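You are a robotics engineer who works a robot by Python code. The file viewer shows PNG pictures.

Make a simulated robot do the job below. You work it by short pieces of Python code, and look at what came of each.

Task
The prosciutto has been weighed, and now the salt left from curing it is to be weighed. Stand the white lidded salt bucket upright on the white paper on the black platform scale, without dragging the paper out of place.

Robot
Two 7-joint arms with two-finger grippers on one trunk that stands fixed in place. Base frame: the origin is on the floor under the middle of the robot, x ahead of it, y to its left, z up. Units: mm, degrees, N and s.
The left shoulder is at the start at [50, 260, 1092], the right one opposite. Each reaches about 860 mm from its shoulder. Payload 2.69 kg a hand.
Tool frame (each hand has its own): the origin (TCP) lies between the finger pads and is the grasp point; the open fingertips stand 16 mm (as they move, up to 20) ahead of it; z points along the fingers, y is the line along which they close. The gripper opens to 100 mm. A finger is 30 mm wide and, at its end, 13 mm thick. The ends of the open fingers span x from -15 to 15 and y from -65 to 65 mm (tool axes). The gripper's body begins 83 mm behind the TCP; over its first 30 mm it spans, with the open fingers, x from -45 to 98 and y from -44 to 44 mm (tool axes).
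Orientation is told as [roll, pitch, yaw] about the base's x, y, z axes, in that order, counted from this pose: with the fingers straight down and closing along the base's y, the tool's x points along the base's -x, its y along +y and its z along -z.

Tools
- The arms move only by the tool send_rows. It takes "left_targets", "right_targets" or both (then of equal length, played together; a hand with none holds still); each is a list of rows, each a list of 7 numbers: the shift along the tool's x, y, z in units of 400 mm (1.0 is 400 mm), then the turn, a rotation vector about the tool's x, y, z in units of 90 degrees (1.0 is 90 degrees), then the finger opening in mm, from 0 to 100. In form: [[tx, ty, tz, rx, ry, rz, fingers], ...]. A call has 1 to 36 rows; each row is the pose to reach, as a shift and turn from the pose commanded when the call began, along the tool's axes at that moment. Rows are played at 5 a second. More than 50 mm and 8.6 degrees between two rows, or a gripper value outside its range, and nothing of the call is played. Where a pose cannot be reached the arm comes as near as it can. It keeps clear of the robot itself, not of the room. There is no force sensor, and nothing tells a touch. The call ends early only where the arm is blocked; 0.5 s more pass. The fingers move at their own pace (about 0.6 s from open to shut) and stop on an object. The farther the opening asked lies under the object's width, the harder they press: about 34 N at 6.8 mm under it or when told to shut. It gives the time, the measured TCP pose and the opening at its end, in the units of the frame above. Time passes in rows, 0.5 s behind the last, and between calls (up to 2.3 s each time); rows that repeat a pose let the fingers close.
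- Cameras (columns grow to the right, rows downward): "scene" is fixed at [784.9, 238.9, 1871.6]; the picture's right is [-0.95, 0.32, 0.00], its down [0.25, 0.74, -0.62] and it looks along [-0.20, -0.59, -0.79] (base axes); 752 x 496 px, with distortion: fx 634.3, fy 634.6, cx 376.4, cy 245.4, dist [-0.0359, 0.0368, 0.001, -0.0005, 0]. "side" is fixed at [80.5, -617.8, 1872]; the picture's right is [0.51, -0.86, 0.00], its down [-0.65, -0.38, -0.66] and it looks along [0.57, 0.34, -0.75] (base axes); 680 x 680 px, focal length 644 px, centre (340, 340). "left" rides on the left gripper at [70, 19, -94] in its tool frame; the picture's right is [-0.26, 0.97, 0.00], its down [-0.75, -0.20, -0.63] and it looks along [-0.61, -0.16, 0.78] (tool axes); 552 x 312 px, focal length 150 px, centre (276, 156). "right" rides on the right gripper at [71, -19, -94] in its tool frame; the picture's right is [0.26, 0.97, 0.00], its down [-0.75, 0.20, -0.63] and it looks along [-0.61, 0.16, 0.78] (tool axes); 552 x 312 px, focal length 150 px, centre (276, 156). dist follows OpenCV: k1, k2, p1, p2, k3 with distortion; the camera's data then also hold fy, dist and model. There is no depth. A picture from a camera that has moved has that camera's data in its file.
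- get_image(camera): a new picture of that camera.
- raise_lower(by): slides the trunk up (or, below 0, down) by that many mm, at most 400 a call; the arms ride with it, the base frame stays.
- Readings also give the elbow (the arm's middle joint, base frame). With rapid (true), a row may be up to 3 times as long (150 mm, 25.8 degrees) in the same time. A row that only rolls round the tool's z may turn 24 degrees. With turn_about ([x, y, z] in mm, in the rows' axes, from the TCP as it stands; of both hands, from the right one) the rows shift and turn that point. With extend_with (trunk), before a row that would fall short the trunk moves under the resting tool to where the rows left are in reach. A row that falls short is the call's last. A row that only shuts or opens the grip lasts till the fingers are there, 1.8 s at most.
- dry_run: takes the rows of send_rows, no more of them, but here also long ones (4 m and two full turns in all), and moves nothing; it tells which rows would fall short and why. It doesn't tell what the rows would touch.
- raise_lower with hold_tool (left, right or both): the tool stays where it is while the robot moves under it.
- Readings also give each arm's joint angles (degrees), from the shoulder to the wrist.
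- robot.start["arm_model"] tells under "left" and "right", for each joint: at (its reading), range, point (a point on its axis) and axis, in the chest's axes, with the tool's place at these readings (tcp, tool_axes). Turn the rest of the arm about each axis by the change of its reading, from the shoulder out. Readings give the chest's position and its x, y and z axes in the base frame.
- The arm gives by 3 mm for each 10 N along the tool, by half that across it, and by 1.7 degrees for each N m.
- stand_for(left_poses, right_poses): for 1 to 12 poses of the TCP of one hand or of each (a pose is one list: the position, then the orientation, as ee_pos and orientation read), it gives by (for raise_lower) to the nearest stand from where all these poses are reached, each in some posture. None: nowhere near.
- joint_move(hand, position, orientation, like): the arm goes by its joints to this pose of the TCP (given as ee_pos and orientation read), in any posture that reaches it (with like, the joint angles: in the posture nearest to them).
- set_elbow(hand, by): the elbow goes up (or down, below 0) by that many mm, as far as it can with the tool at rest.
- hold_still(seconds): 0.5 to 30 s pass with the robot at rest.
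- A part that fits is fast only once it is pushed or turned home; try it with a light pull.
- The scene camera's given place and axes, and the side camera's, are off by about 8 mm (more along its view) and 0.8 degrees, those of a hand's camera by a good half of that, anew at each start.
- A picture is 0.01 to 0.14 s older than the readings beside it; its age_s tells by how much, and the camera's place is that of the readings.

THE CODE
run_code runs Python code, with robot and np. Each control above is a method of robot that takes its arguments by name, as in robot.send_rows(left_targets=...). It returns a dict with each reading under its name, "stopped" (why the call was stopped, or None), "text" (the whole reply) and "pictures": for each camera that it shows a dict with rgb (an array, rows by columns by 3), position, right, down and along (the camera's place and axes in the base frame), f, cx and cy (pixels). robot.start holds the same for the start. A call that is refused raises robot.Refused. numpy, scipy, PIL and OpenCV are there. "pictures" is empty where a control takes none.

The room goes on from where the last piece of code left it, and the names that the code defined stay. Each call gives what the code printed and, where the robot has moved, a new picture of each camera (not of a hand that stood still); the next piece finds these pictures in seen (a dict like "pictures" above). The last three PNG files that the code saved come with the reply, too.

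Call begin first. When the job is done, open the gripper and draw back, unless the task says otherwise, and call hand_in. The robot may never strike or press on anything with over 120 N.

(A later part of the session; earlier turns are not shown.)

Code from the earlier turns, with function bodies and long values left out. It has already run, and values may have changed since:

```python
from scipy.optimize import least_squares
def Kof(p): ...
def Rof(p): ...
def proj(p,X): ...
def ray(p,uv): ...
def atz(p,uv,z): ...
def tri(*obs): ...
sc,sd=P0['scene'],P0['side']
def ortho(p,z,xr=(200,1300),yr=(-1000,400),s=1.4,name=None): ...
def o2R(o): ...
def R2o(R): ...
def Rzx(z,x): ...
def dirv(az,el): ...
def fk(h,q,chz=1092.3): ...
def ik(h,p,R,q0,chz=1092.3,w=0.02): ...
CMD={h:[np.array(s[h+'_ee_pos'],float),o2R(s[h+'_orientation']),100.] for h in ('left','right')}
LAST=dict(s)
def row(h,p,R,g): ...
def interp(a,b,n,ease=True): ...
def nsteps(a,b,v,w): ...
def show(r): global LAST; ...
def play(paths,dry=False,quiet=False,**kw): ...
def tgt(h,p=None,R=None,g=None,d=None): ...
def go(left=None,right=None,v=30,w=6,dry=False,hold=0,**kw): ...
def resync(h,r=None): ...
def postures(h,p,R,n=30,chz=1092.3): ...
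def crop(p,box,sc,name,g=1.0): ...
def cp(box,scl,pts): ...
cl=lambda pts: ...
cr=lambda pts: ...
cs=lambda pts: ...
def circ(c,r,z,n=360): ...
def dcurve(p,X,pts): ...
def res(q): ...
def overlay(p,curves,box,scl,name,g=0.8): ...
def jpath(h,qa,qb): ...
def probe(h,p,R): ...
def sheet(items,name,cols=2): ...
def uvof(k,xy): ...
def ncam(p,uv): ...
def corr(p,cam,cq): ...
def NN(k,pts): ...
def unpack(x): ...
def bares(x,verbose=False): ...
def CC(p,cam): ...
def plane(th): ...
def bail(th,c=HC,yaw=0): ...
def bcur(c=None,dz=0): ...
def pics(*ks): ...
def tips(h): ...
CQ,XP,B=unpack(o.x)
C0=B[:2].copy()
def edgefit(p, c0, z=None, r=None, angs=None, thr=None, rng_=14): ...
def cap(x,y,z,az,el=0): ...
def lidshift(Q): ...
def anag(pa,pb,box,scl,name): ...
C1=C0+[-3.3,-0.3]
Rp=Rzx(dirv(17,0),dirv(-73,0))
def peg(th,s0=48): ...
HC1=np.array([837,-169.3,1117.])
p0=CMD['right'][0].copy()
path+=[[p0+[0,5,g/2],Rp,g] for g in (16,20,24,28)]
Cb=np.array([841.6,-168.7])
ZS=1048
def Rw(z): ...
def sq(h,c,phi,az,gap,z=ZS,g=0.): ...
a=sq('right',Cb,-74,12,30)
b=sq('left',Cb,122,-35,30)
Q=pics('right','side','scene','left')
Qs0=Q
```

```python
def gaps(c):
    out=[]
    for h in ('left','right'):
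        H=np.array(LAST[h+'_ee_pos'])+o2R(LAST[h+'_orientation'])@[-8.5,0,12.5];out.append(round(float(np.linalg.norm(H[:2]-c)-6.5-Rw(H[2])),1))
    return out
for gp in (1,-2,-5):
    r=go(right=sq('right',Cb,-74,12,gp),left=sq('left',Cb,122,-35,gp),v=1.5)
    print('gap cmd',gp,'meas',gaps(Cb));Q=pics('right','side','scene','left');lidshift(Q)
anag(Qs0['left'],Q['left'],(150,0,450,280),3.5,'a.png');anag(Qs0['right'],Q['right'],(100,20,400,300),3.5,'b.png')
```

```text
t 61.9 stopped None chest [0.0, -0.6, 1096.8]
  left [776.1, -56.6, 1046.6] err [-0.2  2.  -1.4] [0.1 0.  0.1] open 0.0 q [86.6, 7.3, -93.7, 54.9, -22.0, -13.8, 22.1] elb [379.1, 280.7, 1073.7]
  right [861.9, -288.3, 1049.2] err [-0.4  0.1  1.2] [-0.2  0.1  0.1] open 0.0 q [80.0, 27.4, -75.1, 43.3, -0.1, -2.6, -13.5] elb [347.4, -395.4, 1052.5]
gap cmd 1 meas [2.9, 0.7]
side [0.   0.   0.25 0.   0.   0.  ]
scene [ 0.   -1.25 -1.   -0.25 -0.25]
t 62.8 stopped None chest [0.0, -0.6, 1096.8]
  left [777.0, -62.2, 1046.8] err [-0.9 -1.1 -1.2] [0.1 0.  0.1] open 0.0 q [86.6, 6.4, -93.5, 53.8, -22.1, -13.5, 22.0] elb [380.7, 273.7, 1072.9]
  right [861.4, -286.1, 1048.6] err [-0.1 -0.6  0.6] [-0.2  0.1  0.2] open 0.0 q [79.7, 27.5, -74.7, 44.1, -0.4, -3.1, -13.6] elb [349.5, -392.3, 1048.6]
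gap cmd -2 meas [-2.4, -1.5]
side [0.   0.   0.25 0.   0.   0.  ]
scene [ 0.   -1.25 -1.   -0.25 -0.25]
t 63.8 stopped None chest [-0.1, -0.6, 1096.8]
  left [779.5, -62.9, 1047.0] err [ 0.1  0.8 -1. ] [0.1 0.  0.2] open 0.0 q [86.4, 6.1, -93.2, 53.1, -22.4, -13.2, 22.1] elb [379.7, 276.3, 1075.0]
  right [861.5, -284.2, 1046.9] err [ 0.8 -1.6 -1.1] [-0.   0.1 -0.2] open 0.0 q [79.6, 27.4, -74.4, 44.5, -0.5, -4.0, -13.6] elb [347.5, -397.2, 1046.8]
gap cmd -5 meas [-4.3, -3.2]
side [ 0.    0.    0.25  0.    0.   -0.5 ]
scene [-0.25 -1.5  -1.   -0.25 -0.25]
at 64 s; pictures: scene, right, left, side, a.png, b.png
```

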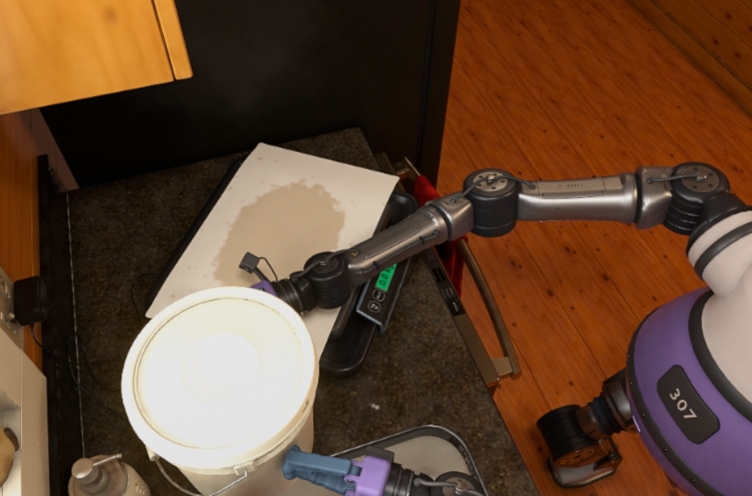

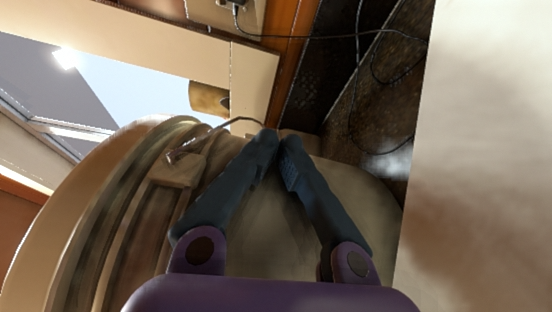

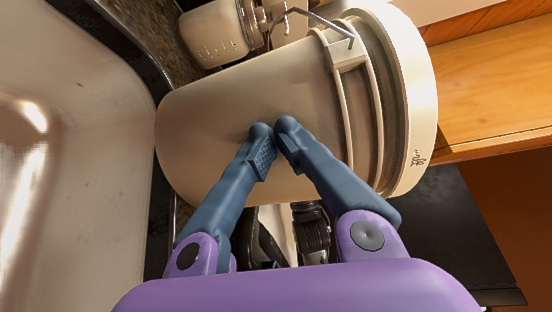

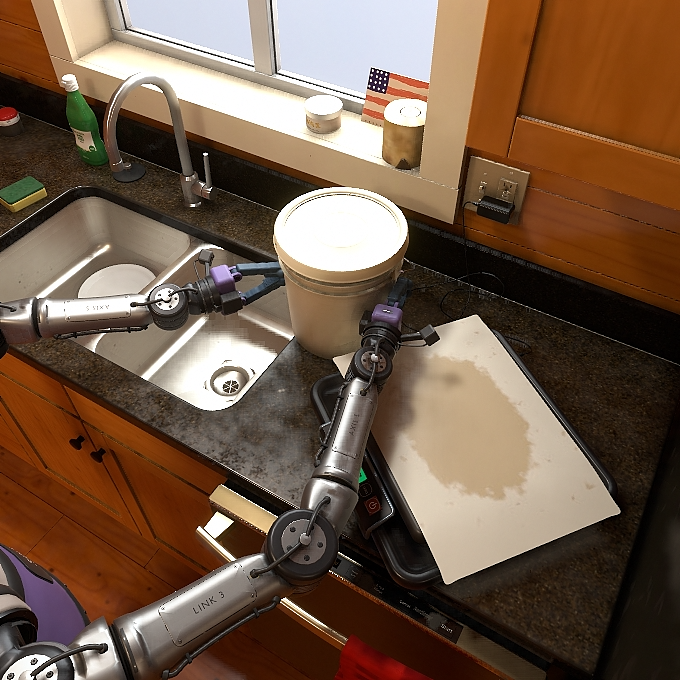

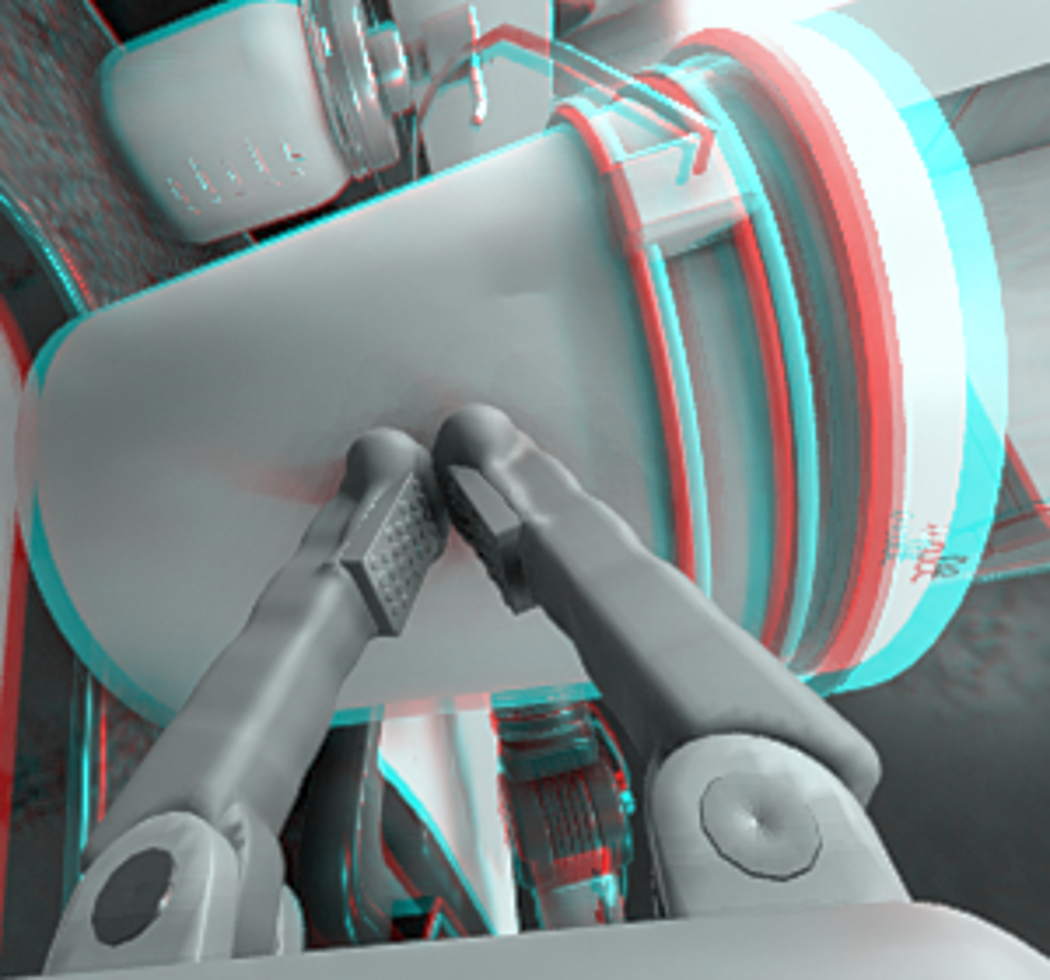

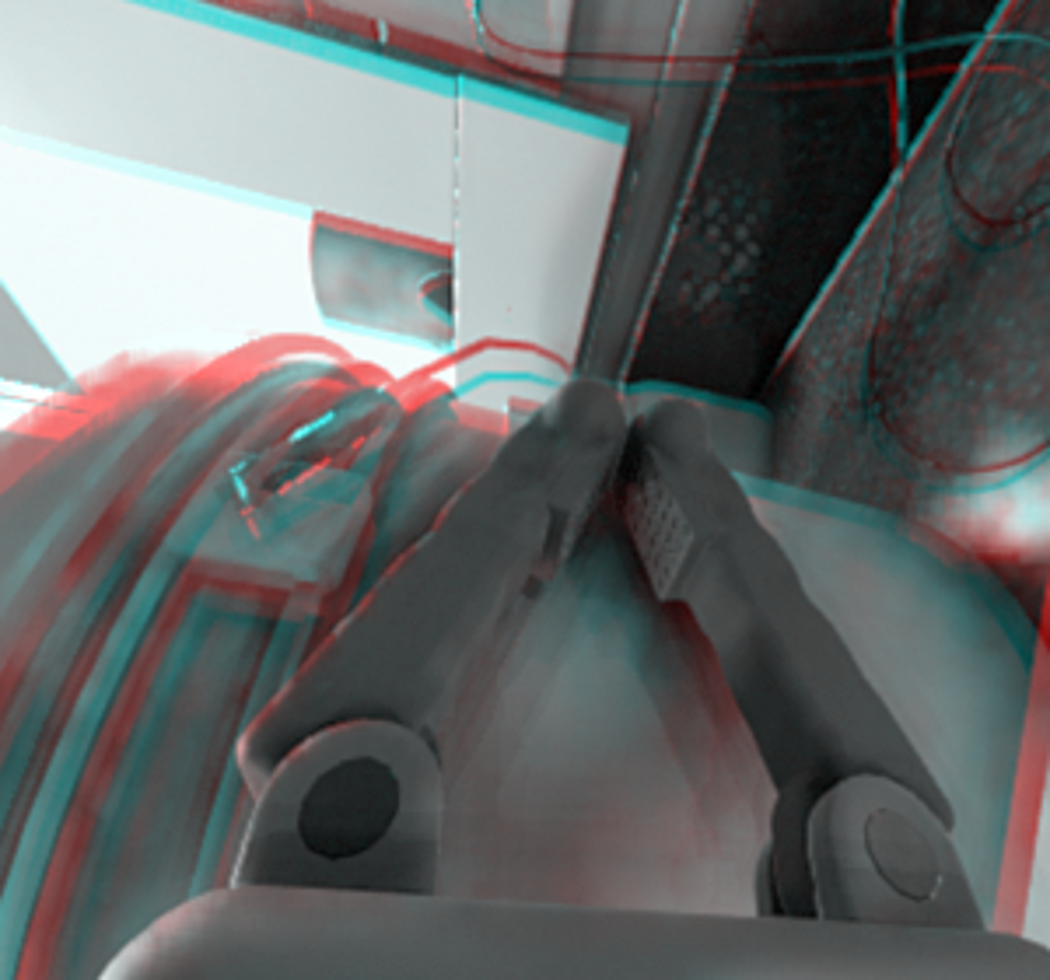

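```python
for gp in (-8,):
    r=go(right=sq('right',Cb,-74,12,gp),left=sq('left',Cb,122,-35,gp),v=1.5)
    print('gap cmd',gp,'meas',gaps(Cb));Q2=pics('right','side','scene','left');lidshift(Q2)
anag(Q['left'],Q2['left'],(150,0,450,280),3.5,'a.png');anag(Q['right'],Q2['right'],(100,20,400,300),3.5,'b.png')
```

```text
t 64.5 stopped None chest [-0.1, -0.6, 1096.8]
  left [780.7, -62.5, 1046.6] err [-0.3  3.7 -1.4] [ 0.1 -0.1  0.2] open 0.0 q [86.2, 5.8, -92.9, 52.4, -22.7, -13.1, 22.0] elb [380.3, 271.8, 1073.8]
  right [860.6, -285.5, 1047.7] err [ 0.7 -5.8 -0.3] [ 0.2  0.1 -0.6] open 0.0 q [79.4, 27.6, -74.2, 45.1, -0.6, -4.8, -13.7] elb [344.9, -395.3, 1048.5]
gap cmd -8 meas [-4.6, -2.1]
side [ 0.    2.5   0.   -1.5  -0.25 -0.5 ]
scene [-0.5  -1.5  -0.75  0.25  0.25]
at 64 s; pictures: scene, side, a.png, b.png
```

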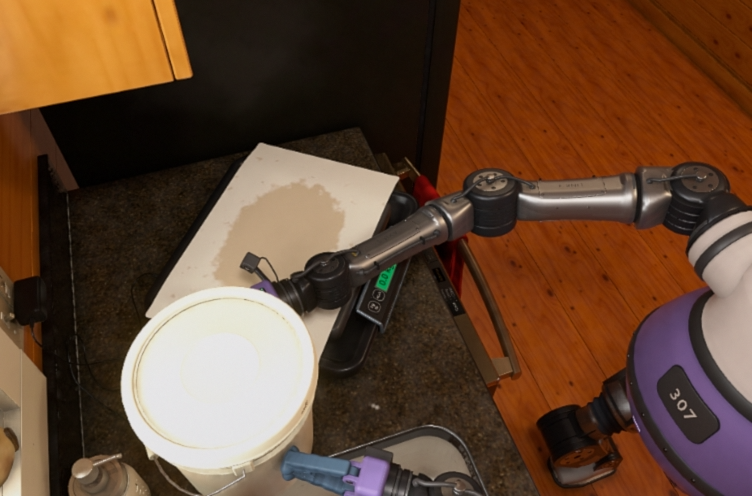

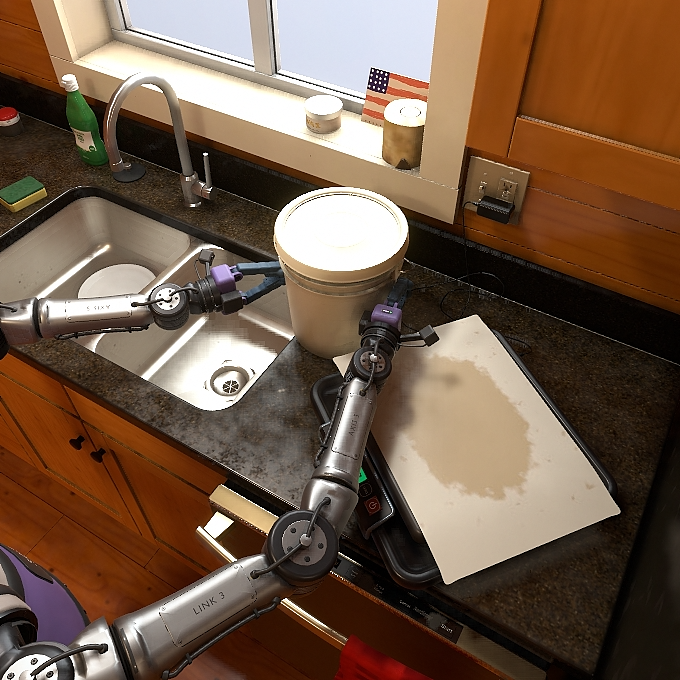

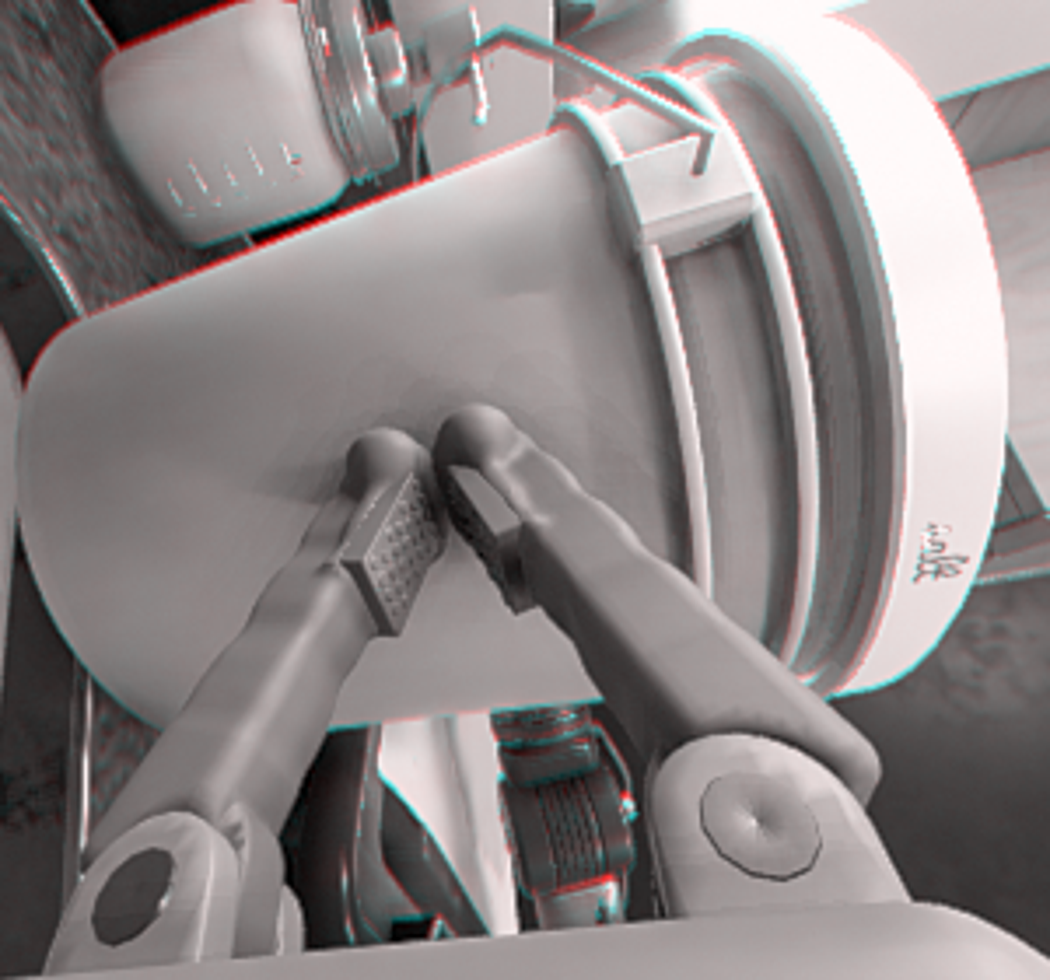

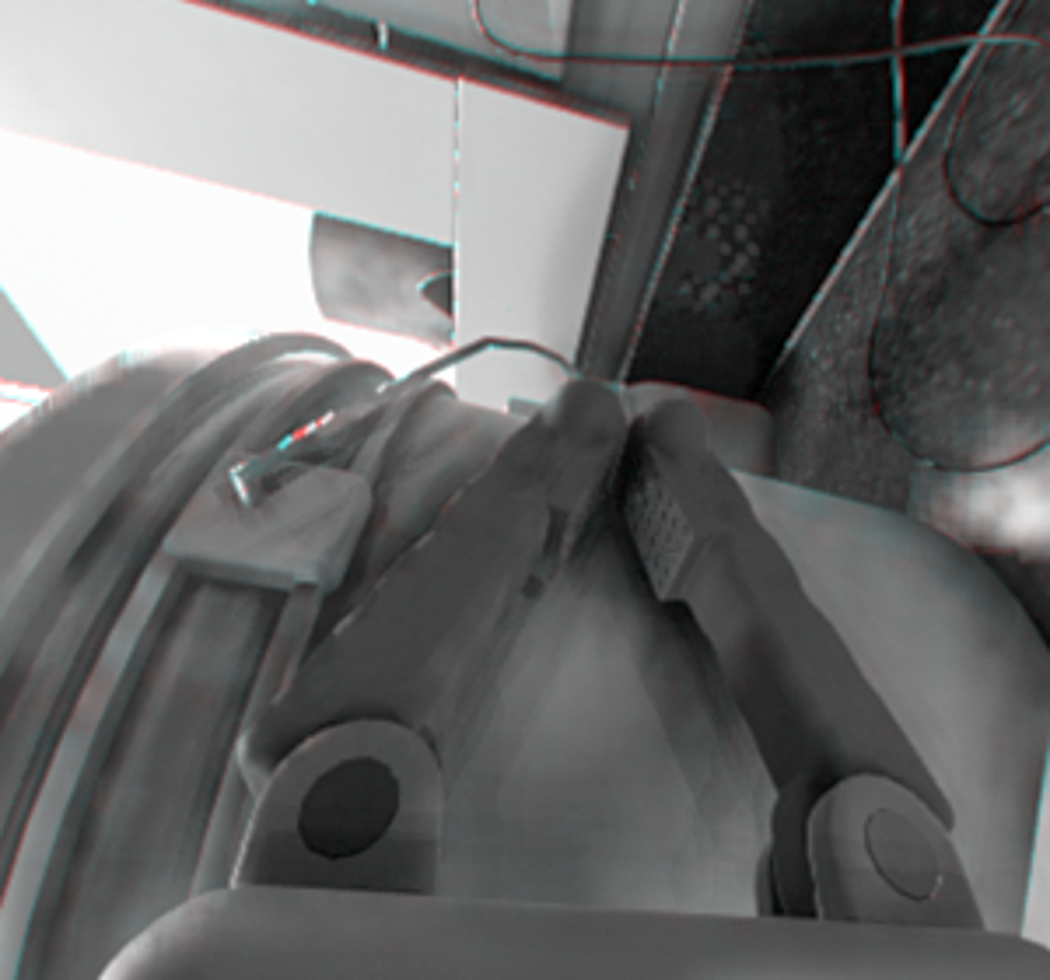

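```python
def turnpath(c0,c1,pl0,pr0,dphi,azl,azr,gap,n):
    L=[];Rr=[]
    for i in range(1,n+1):
        t=i/n;t=0.5*t+0.25*(1-np.cos(np.pi*t));c=np.array(c0)+(np.array(c1)-np.array(c0))*t
        L.append(sq('left',c,pl0+dphi*t,azl[0]+(azl[1]-azl[0])*t,gap));Rr.append(sq('right',c,pr0+dphi*t,azr[0]+(azr[1]-azr[0])*t,gap))
    return {'left':L,'right':Rr}
Cn=Cb+[-10,-1]
pa=turnpath(Cb,Cn,122,-74,-28,(-35,-28),(12,-10),-9,18)
play(pa,dry=True)
r=play({h:v[:9] for h,v in pa.items()});print(gaps((Cb+Cn)/2))
Q=pics('side','scene');crop(Q['scene'],(80,230,400,496),3,'a.png',0.8)
```

```text
every row is in reach
t 66.8 stopped None chest [1.0, 0.2, 1099.1]
  left [798.6, -51.2, 1047.9] err [ 0.1  6.1 -0.1] [-0.1 -0.1  0.5] open 0.0 q [86.6, 3.4, -94.5, 47.1, -24.0, -14.1, 25.3] elb [381.4, 259.3, 1077.9]
  right [827.4, -286.5, 1046.8] err [-0.5 -5.5 -1.2] [ 0.2  0.  -0.8] open 0.0 q [71.3, 30.7, -62.7, 62.5, -7.8, -27.2, -16.1] elb [330.1, -410.8, 1011.5]
[-3.2, -3.3]
at 67 s; pictures: scene, right, left, side, a.png
```

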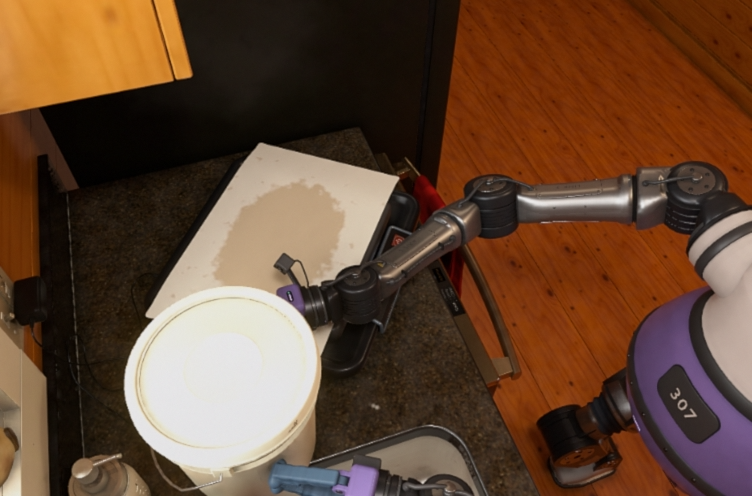

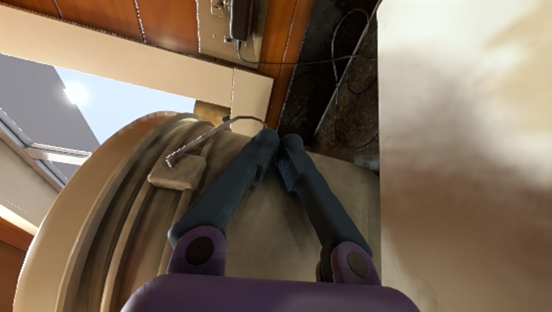

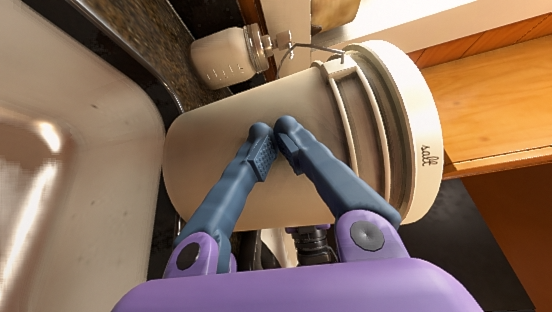

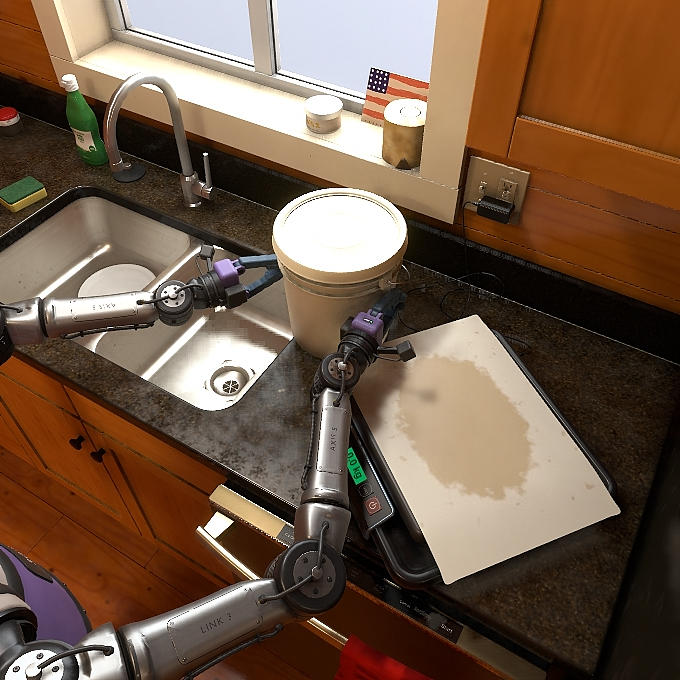

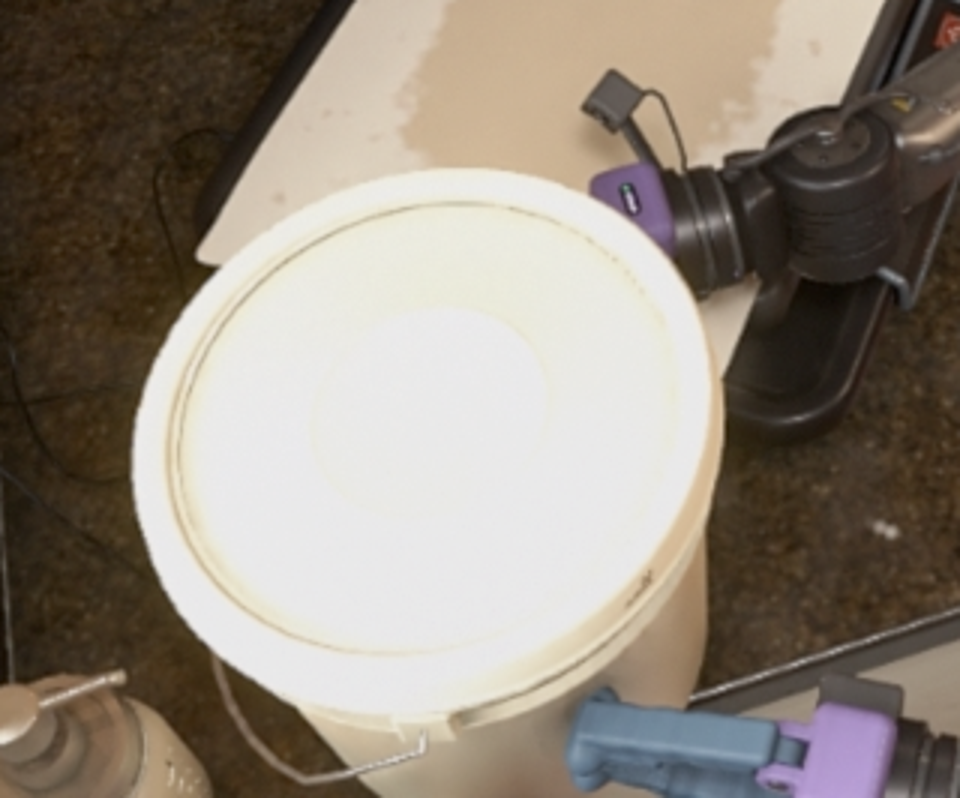

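```python
r=robot.set_elbow(hand='right',by=80);show(r)
```

```text
t 68.1 stopped None chest [-0.0, -0.4, 1102.9]
  left [798.7, -51.3, 1047.9] err [ 0.2  6.  -0.1] [-0.1 -0.1  0.5] open 0.0 q [86.1, 3.3, -94.0, 46.8, -24.8, -14.1, 25.4] elb [381.4, 259.0, 1074.1]
  right [827.2, -286.6, 1046.7] err [-0.7 -5.6 -1.3] [ 0.3 -0.2 -0.8] open 0.0 q [88.0, 33.3, -97.0, 62.4, -12.1, -29.9, 16.6] elb [342.2, -425.4, 1088.4]
at 68 s; pictures: scene, side
```

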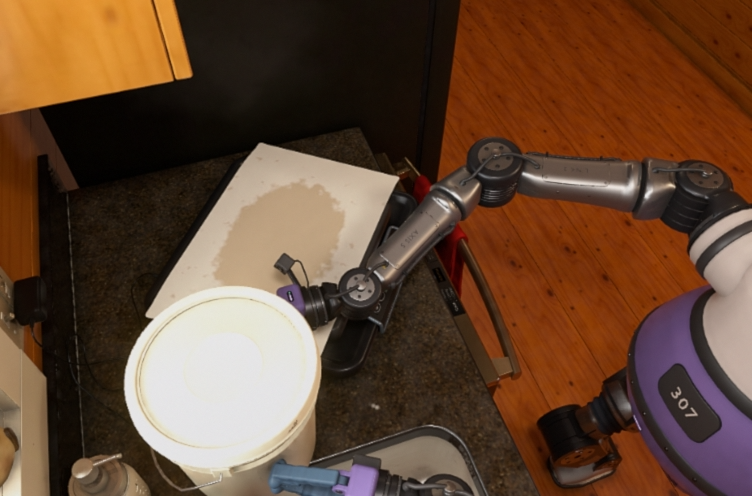

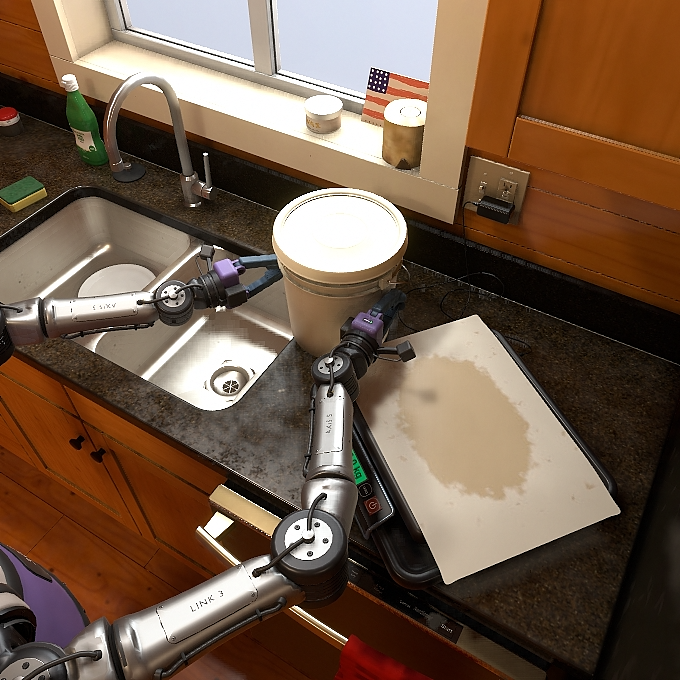

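```python
r=play({h:v[9:] for h,v in pa.items()});print(gaps(Cn))
r=go(right=sq('right',Cn,-102,-10,12),left=sq('left',Cn,94,-28,12),v=3)
def lidfit(Q,c0,dz=0):
    # lid centre from side and scene outlines, against their look at the start
    A=[];b=[]
    for nm,pa_,angs in (('side',CC(sd,'side'),[-30,-15,0,15,30,45,60,75,90,180,195,210,225,240]),('scene',CC(sc,'scene'),[-150,-140,-130,-120,-60,-45,-30,-15,0])):
        d=edgefit(Q[nm],c0,z=B[3]+dz,angs=angs)-edgefit(pa_,C0,angs=angs)
        for a,x in zip(angs,d): A.append([np.cos(np.radians(a)),np.sin(np.radians(a))]);b.append(x)
    A=np.array(A);b=np.array(b);o=least_squares(lambda x:A@x-b,[0,0],loss='cauchy',f_scale=0.7);print('lid',(c0+o.x).round(1),o.fun.round(1));return c0+o.x
Q=pics('right','side','scene','left');Cc=lidfit(Q,Cn)
overlay(Q['right'],bcur(Cc)+[bail(-32,np.r_[Cc,1117.3],-28)],(60,40,340,300),3.5,'a.png')
overlay(Q['scene'],bcur(Cc)[:1]+[bail(-32,np.r_[Cc,1117.3],-28)],(80,260,340,496),4,'b.png')
```

```text
t 70.2 stopped None chest [0.2, -0.4, 1102.9]
  left [818.7, -48.3, 1046.7] err [ 1.3  5.1 -1.3] [-0.1 -0.3  0.7] open 0.0 q [85.6, -1.0, -93.1, 38.3, -25.2, -13.3, 25.5] elb [377.1, 234.8, 1074.3]
  right [795.6, -281.0, 1048.2] err [-0.8 -4.2  0.2] [ 0.3  0.1 -0.5] open 0.0 q [88.8, 33.9, -97.6, 72.8, -5.2, -49.8, 10.8] elb [334.0, -429.0, 1092.1]
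[-3.8, -4.6]
t 72.3 stopped None chest [-0.0, -0.4, 1102.9]
  left [815.3, -32.4, 1046.0] err [-0.6  0.1 -2. ] [-0.1 -0.2 -0.1] open 0.0 q [85.8, 2.8, -93.3, 43.2, -24.5, -13.7, 24.7] elb [380.0, 255.1, 1074.0]
  right [791.8, -297.1, 1048.3] err [-0.2  0.3  0.3] [0.  0.2 0.2] open 0.0 q [88.6, 36.5, -97.2, 74.2, -6.0, -48.0, 10.9] elb [327.2, -441.6, 1093.4]
lid [ 832.7 -168.8] [-0.2  0.6  0.1  2.3 -1.6  0.7 -1.1 -0.3 -0.6  0.6 -0.1 -0.2 -0.2 -0.1
 -0.7 -0.7  0.3  0.1 -0.7  0.4 -0.2 -0.7 -0.1]
at 72 s; pictures: scene, right, left, side, a.png, b.png
```

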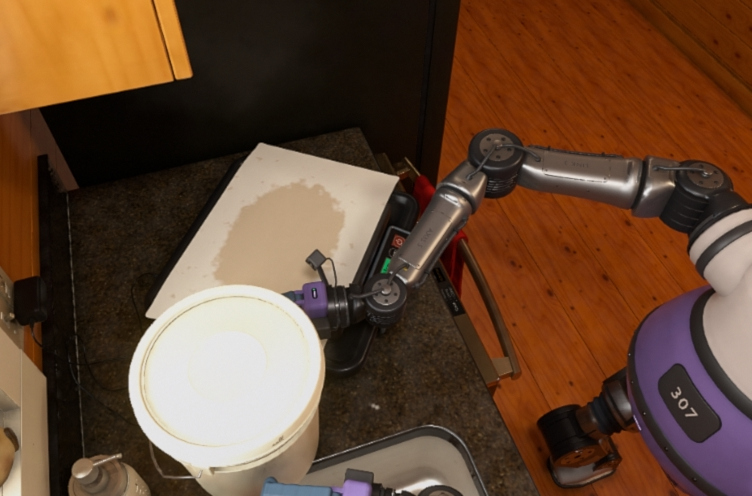

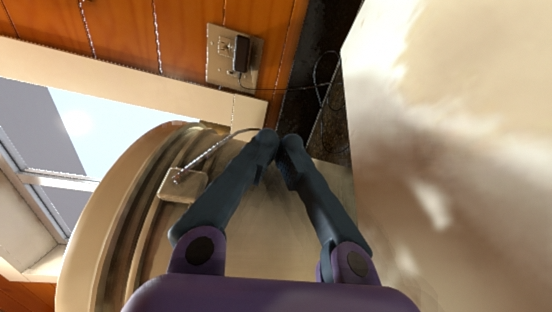

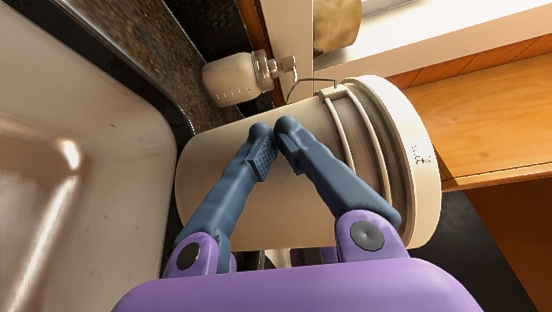

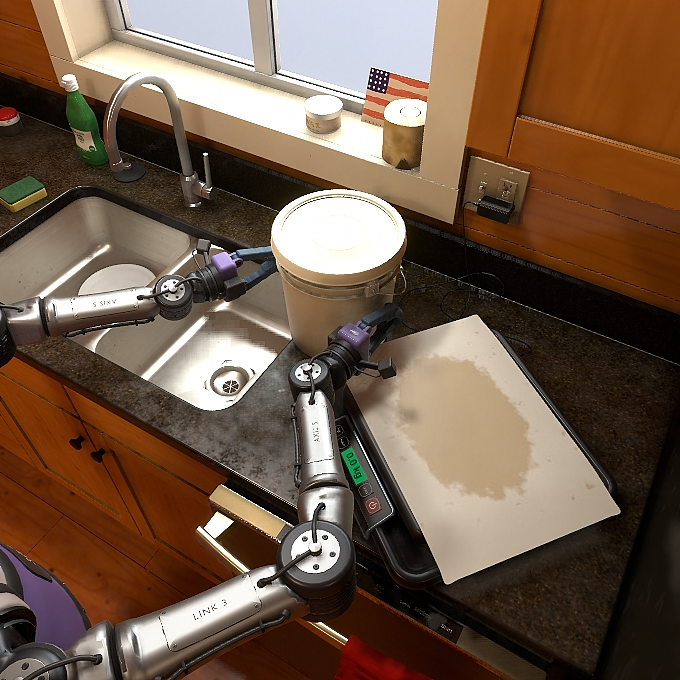

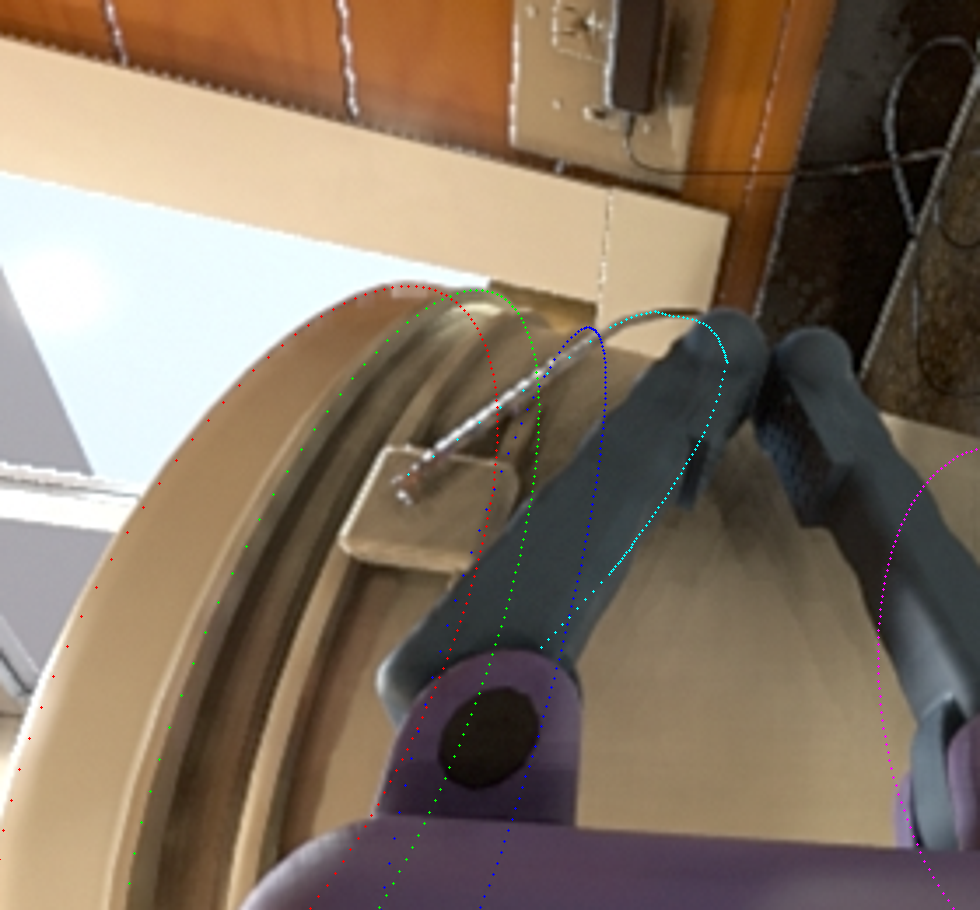

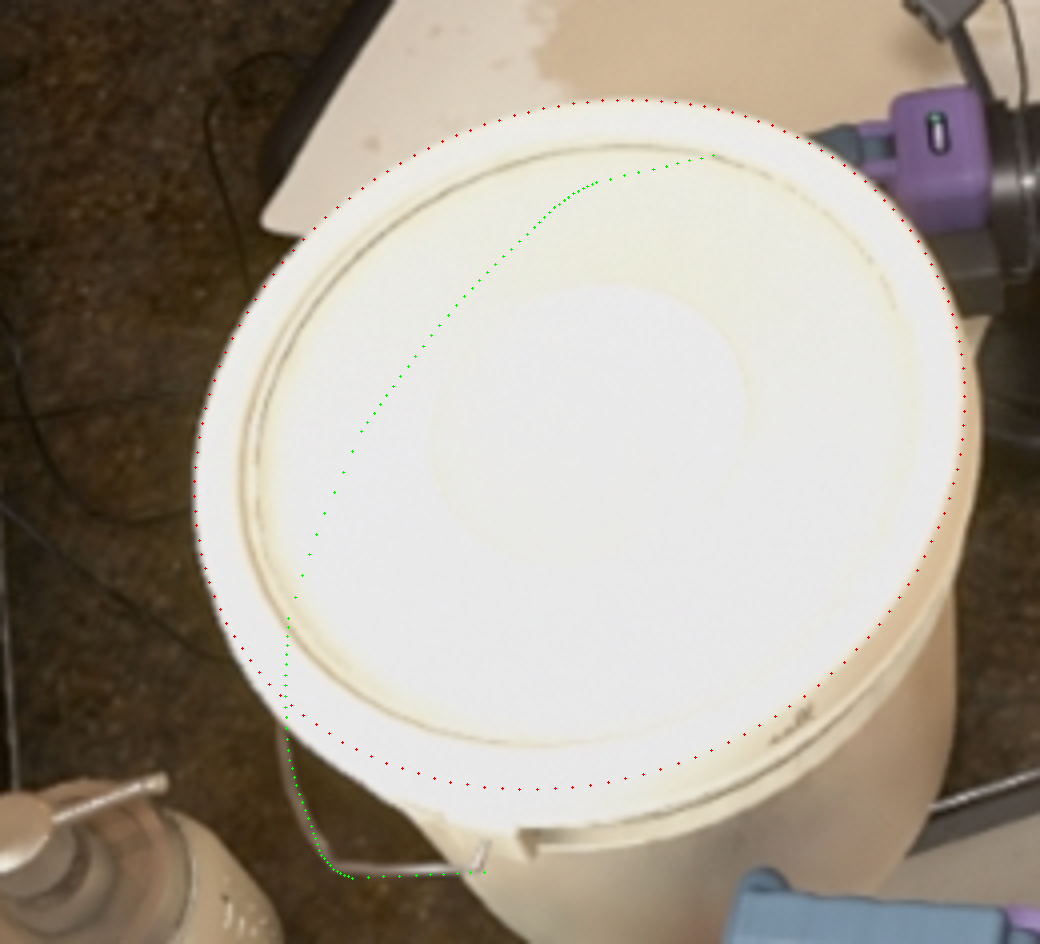

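```python
def sq(h,c,phi,az,gap,z=ZS,g=0.,el=0):
    R=Rzx(dirv(az,el),dirv(az+(90 if h=='left' else -90),0))
    H=np.r_[c,z]+dirv(phi,0)*(Rw(z)+6.5+gap)
    return [H-R@[-8.5,0,12.5],R,g]
Z2=1026
r=go(right=sq('right',Cc,-102,-10,14,Z2,el=-7),left=sq('left',Cc,100,-28,14,Z2+6,el=-3),v=8,quiet=True)
pa={'right':[sq('right',Cc,-102+22*t,-10+18*t,14,Z2,el=-7) for t in np.linspace(0,1,9)[1:]],'left':[sq('left',Cc,100+22*t,-28-7*t,14,Z2+6,el=-3) for t in np.linspace(0,1,9)[1:]]}
r=play(pa)
Q=pics('right','side','scene','left');Cc2=lidfit(Q,Cc)
crop(Q['right'],(100,40,400,300),3.5,'a.png',0.8);crop(Q['side'],(280,240,480,440),4.5,'b.png',0.7)
```

```text
t 75.6 stopped None chest [0.3, -0.2, 1104.3]
  left [760.8, -48.7, 1031.6] err [-0.1 -0.4 -1.1] [0.  0.  0.3] open 0.0 q [88.3, 10.5, -99.1, 61.6, -16.1, -17.1, 20.9] elb [379.6, 301.9, 1089.8]
  right [842.4, -300.6, 1027.9] err [-0.9  1.5  0.4] [-0.1 -0.1  0.1] open 0.0 q [88.5, 32.9, -97.9, 53.7, 1.1, -12.5, 4.5] elb [336.7, -422.7, 1093.8]
lid [ 832.8 -168.6] [ 0.3  0.3 -0.4  2.4 -0.8  0.5 -0.8 -0.5 -0.3  0.4 -0.2  0.  -0.2 -0.2
 -1.2 -1.   0.   0.  -0.6  0.4 -0.2 -0.4 -0.1]
at 76 s; pictures: scene, right, left, side, a.png, b.png
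```

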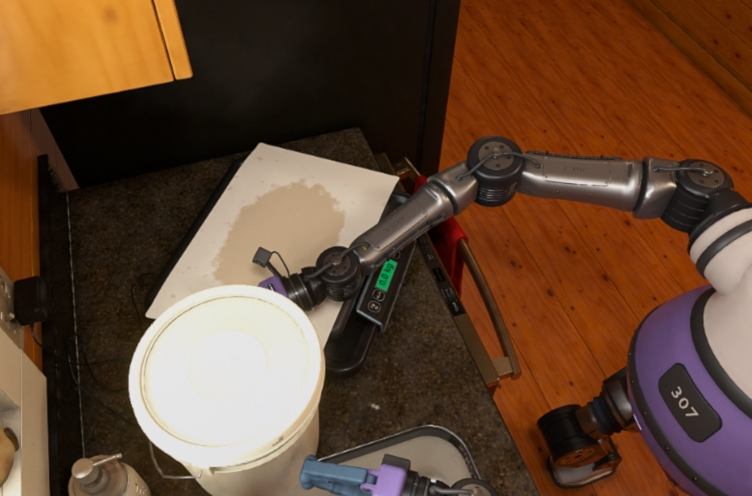

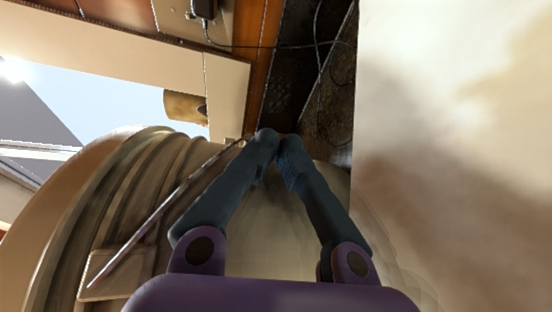

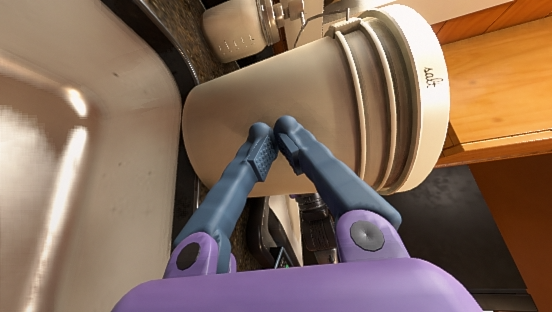

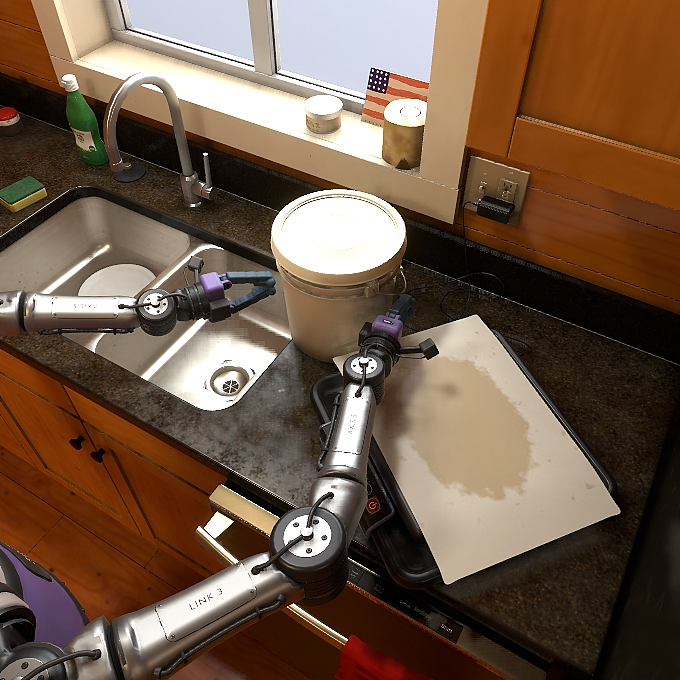

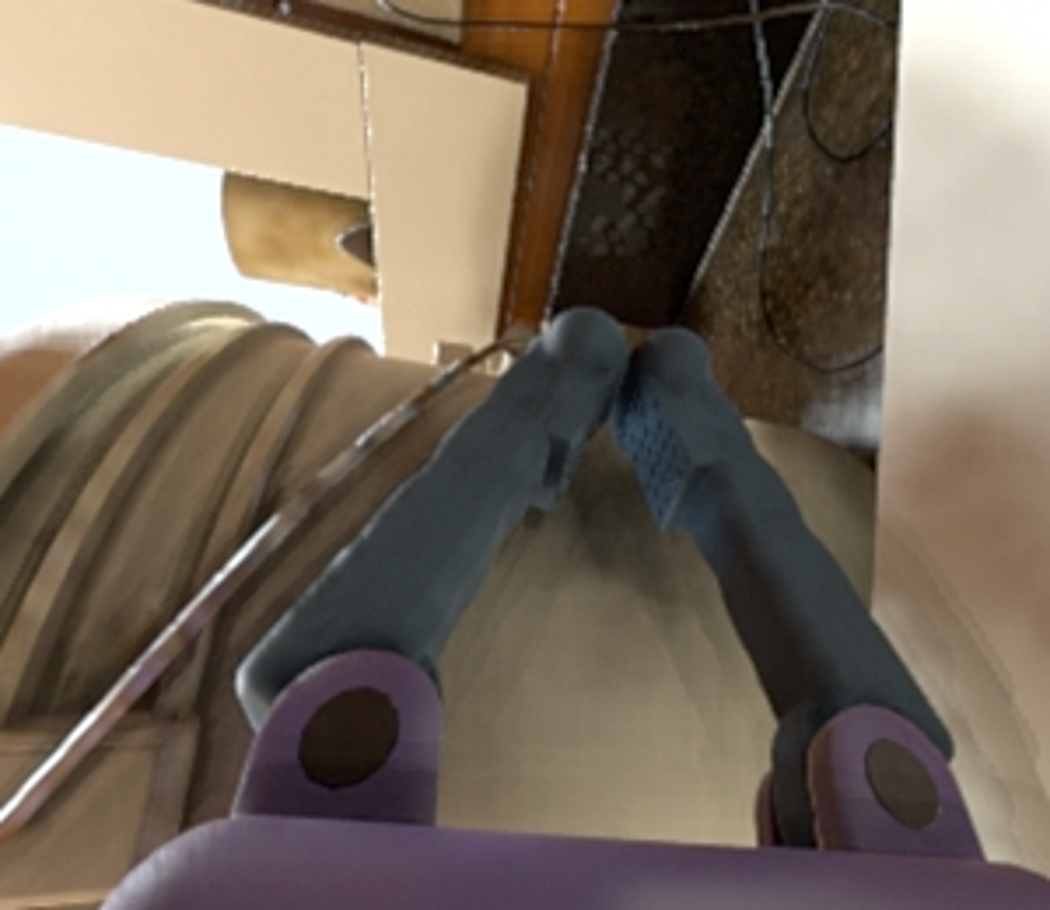

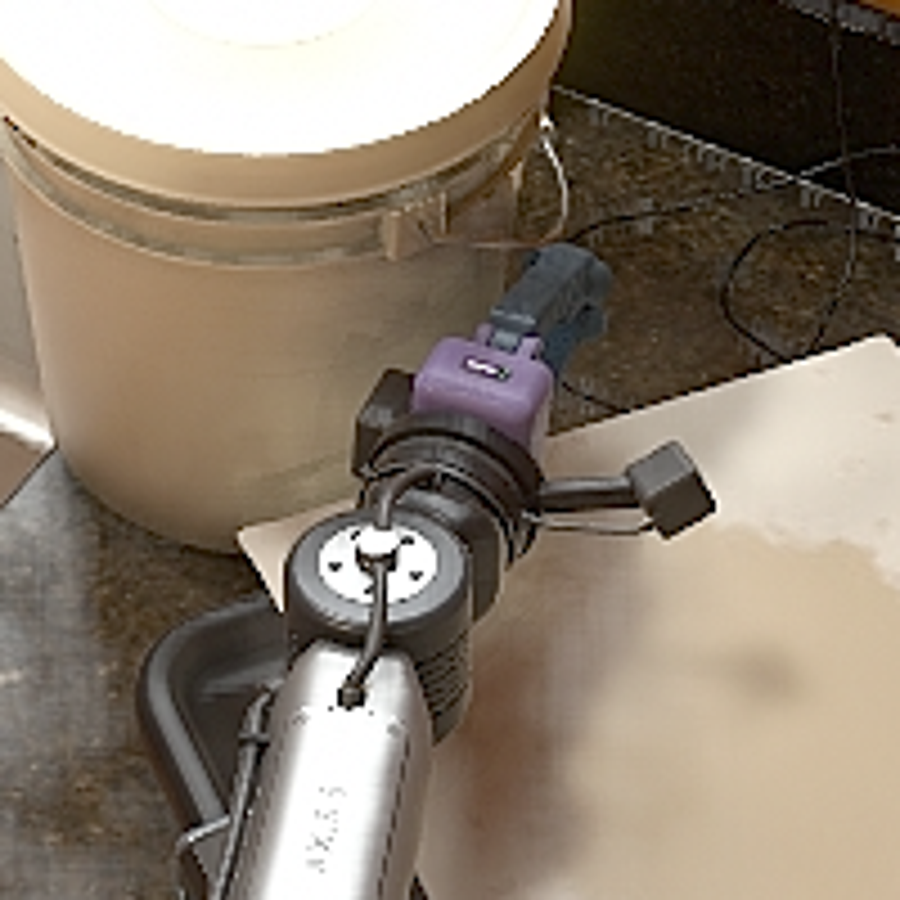

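```python
r=go(right=sq('right',Cc,-80,8,-2,Z2,el=-7),left=sq('left',Cc,122,-35,-2,Z2+6,el=-3),v=4,quiet=True)
r=go(right=sq('right',Cc,-80,8,-9,Z2,el=-7),left=sq('left',Cc,122,-35,-9,Z2+6,el=-3),v=2);print(gaps(Cc))
ts=[0.5*t+0.25*(1-np.cos(np.pi*t)) for t in np.linspace(0,1,19)[1:]]
pa={'right':[sq('right',Cc,-80-29*t,8-22*t,-9,Z2,el=-7) for t in ts],'left':[sq('left',Cc,122-29*t,-35+7*t,-9,Z2+6,el=-3) for t in ts]}
r=play({h:v[:9] for h,v in pa.items()});print(gaps(Cc))
if not r['stopped'] and LAST['right_elbow'][2]>1030:
    r=play({h:v[9:] for h,v in pa.items()});print(gaps(Cc))
    r=go(right=sq('right',Cc,-109,-14,14,Z2,el=-7),left=sq('left',Cc,93,-28,14,Z2+6,el=-3),v=3)
Q=pics('right','side','scene','left');Cd=lidfit(Q,Cc)
overlay(Q['side'],[bail(-32,np.r_[Cd,1117.3],-57)],(260,170,460,400),4.5,'a.png')
overlay(Q['scene'],bcur(Cd)[:1]+[bail(-32,np.r_[Cd,1117.3],-57)],(80,260,340,496),4,'b.png')
```

```text
t 78.1 stopped None chest [0.3, -0.1, 1104.3]
  left [774.2, -64.3, 1032.3] err [ 1.1  3.5 -0.4] [ 0.1 -0.1  0.5] open 0.0 q [87.7, 6.2, -98.2, 54.8, -16.4, -15.0, 20.8] elb [379.4, 276.1, 1085.9]
  right [840.7, -288.1, 1028.0] err [ 1.4 -8.6  0.5] [-0.1 -0.1 -0.8] open 0.0 q [88.7, 32.2, -98.1, 55.8, 1.8, -16.1, 4.2] elb [338.4, -417.5, 1093.7]
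[-6.5, -0.1]
t 80.3 stopped None chest [1.0, 0.3, 1101.5]
  left [796.5, -52.0, 1032.7] err [0.8 5.4 0. ] [ 0.2 -0.   0.4] open 0.0 q [87.7, 3.5, -98.5, 48.1, -15.3, -14.1, 20.4] elb [379.9, 260.6, 1084.6]
  right [812.5, -284.3, 1026.3] err [ 0.6 -5.9 -1.2] [-0.1  0.  -0.6] open 0.0 q [90.2, 34.1, -99.8, 67.9, 3.5, -36.8, 5.6] elb [333.9, -431.0, 1099.5]
[-4.1, -3.0]
t 82.4 stopped None chest [1.1, 0.2, 1101.5]
  left [821.2, -48.2, 1032.3] err [ 0.9  5.  -0.4] [-0.3 -0.1  0.8] open 0.0 q [86.4, -2.2, -96.9, 36.2, -16.1, -11.9, 20.5] elb [377.9, 227.1, 1080.0]
  right [786.7, -276.2, 1026.0] err [ 1.3 -5.6 -1.5] [-0.   0.3 -0.4] open 0.0 q [90.1, 32.5, -99.0, 74.2, 5.5, -55.4, 5.3] elb [339.8, -420.2, 1098.1]
[-4.0, -3.9]
t 84.5 stopped None chest [1.0, 0.2, 1101.5]
  left [818.8, -29.3, 1032.9] err [-0.3  0.9  0.2] [-0.  -0.1  0.2] open 0.0 q [86.8, 2.1, -96.9, 41.6, -15.8, -12.4, 19.9] elb [380.9, 248.5, 1083.3]
  right [777.9, -291.8, 1027.7] err [0.  0.5 0.2] [0.  0.2 0.4] open 0.0 q [90.0, 35.9, -98.6, 77.2, 4.8, -54.4, 5.1] elb [329.0, -437.6, 1098.2]
lid [ 835.4 -167.9] [ 0.4  0.4  0.9  1.8 -1.3  2.  -0.7 -0.5  0.4  0.6  0.7  2.  -0.3 -0.8
 -1.2  0.1 -0.1 -0.1  0.1  0.3 -0.4 -0.6 -0.1]
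at 84 s; pictures: scene, right, left, side, a.png, b.png
```

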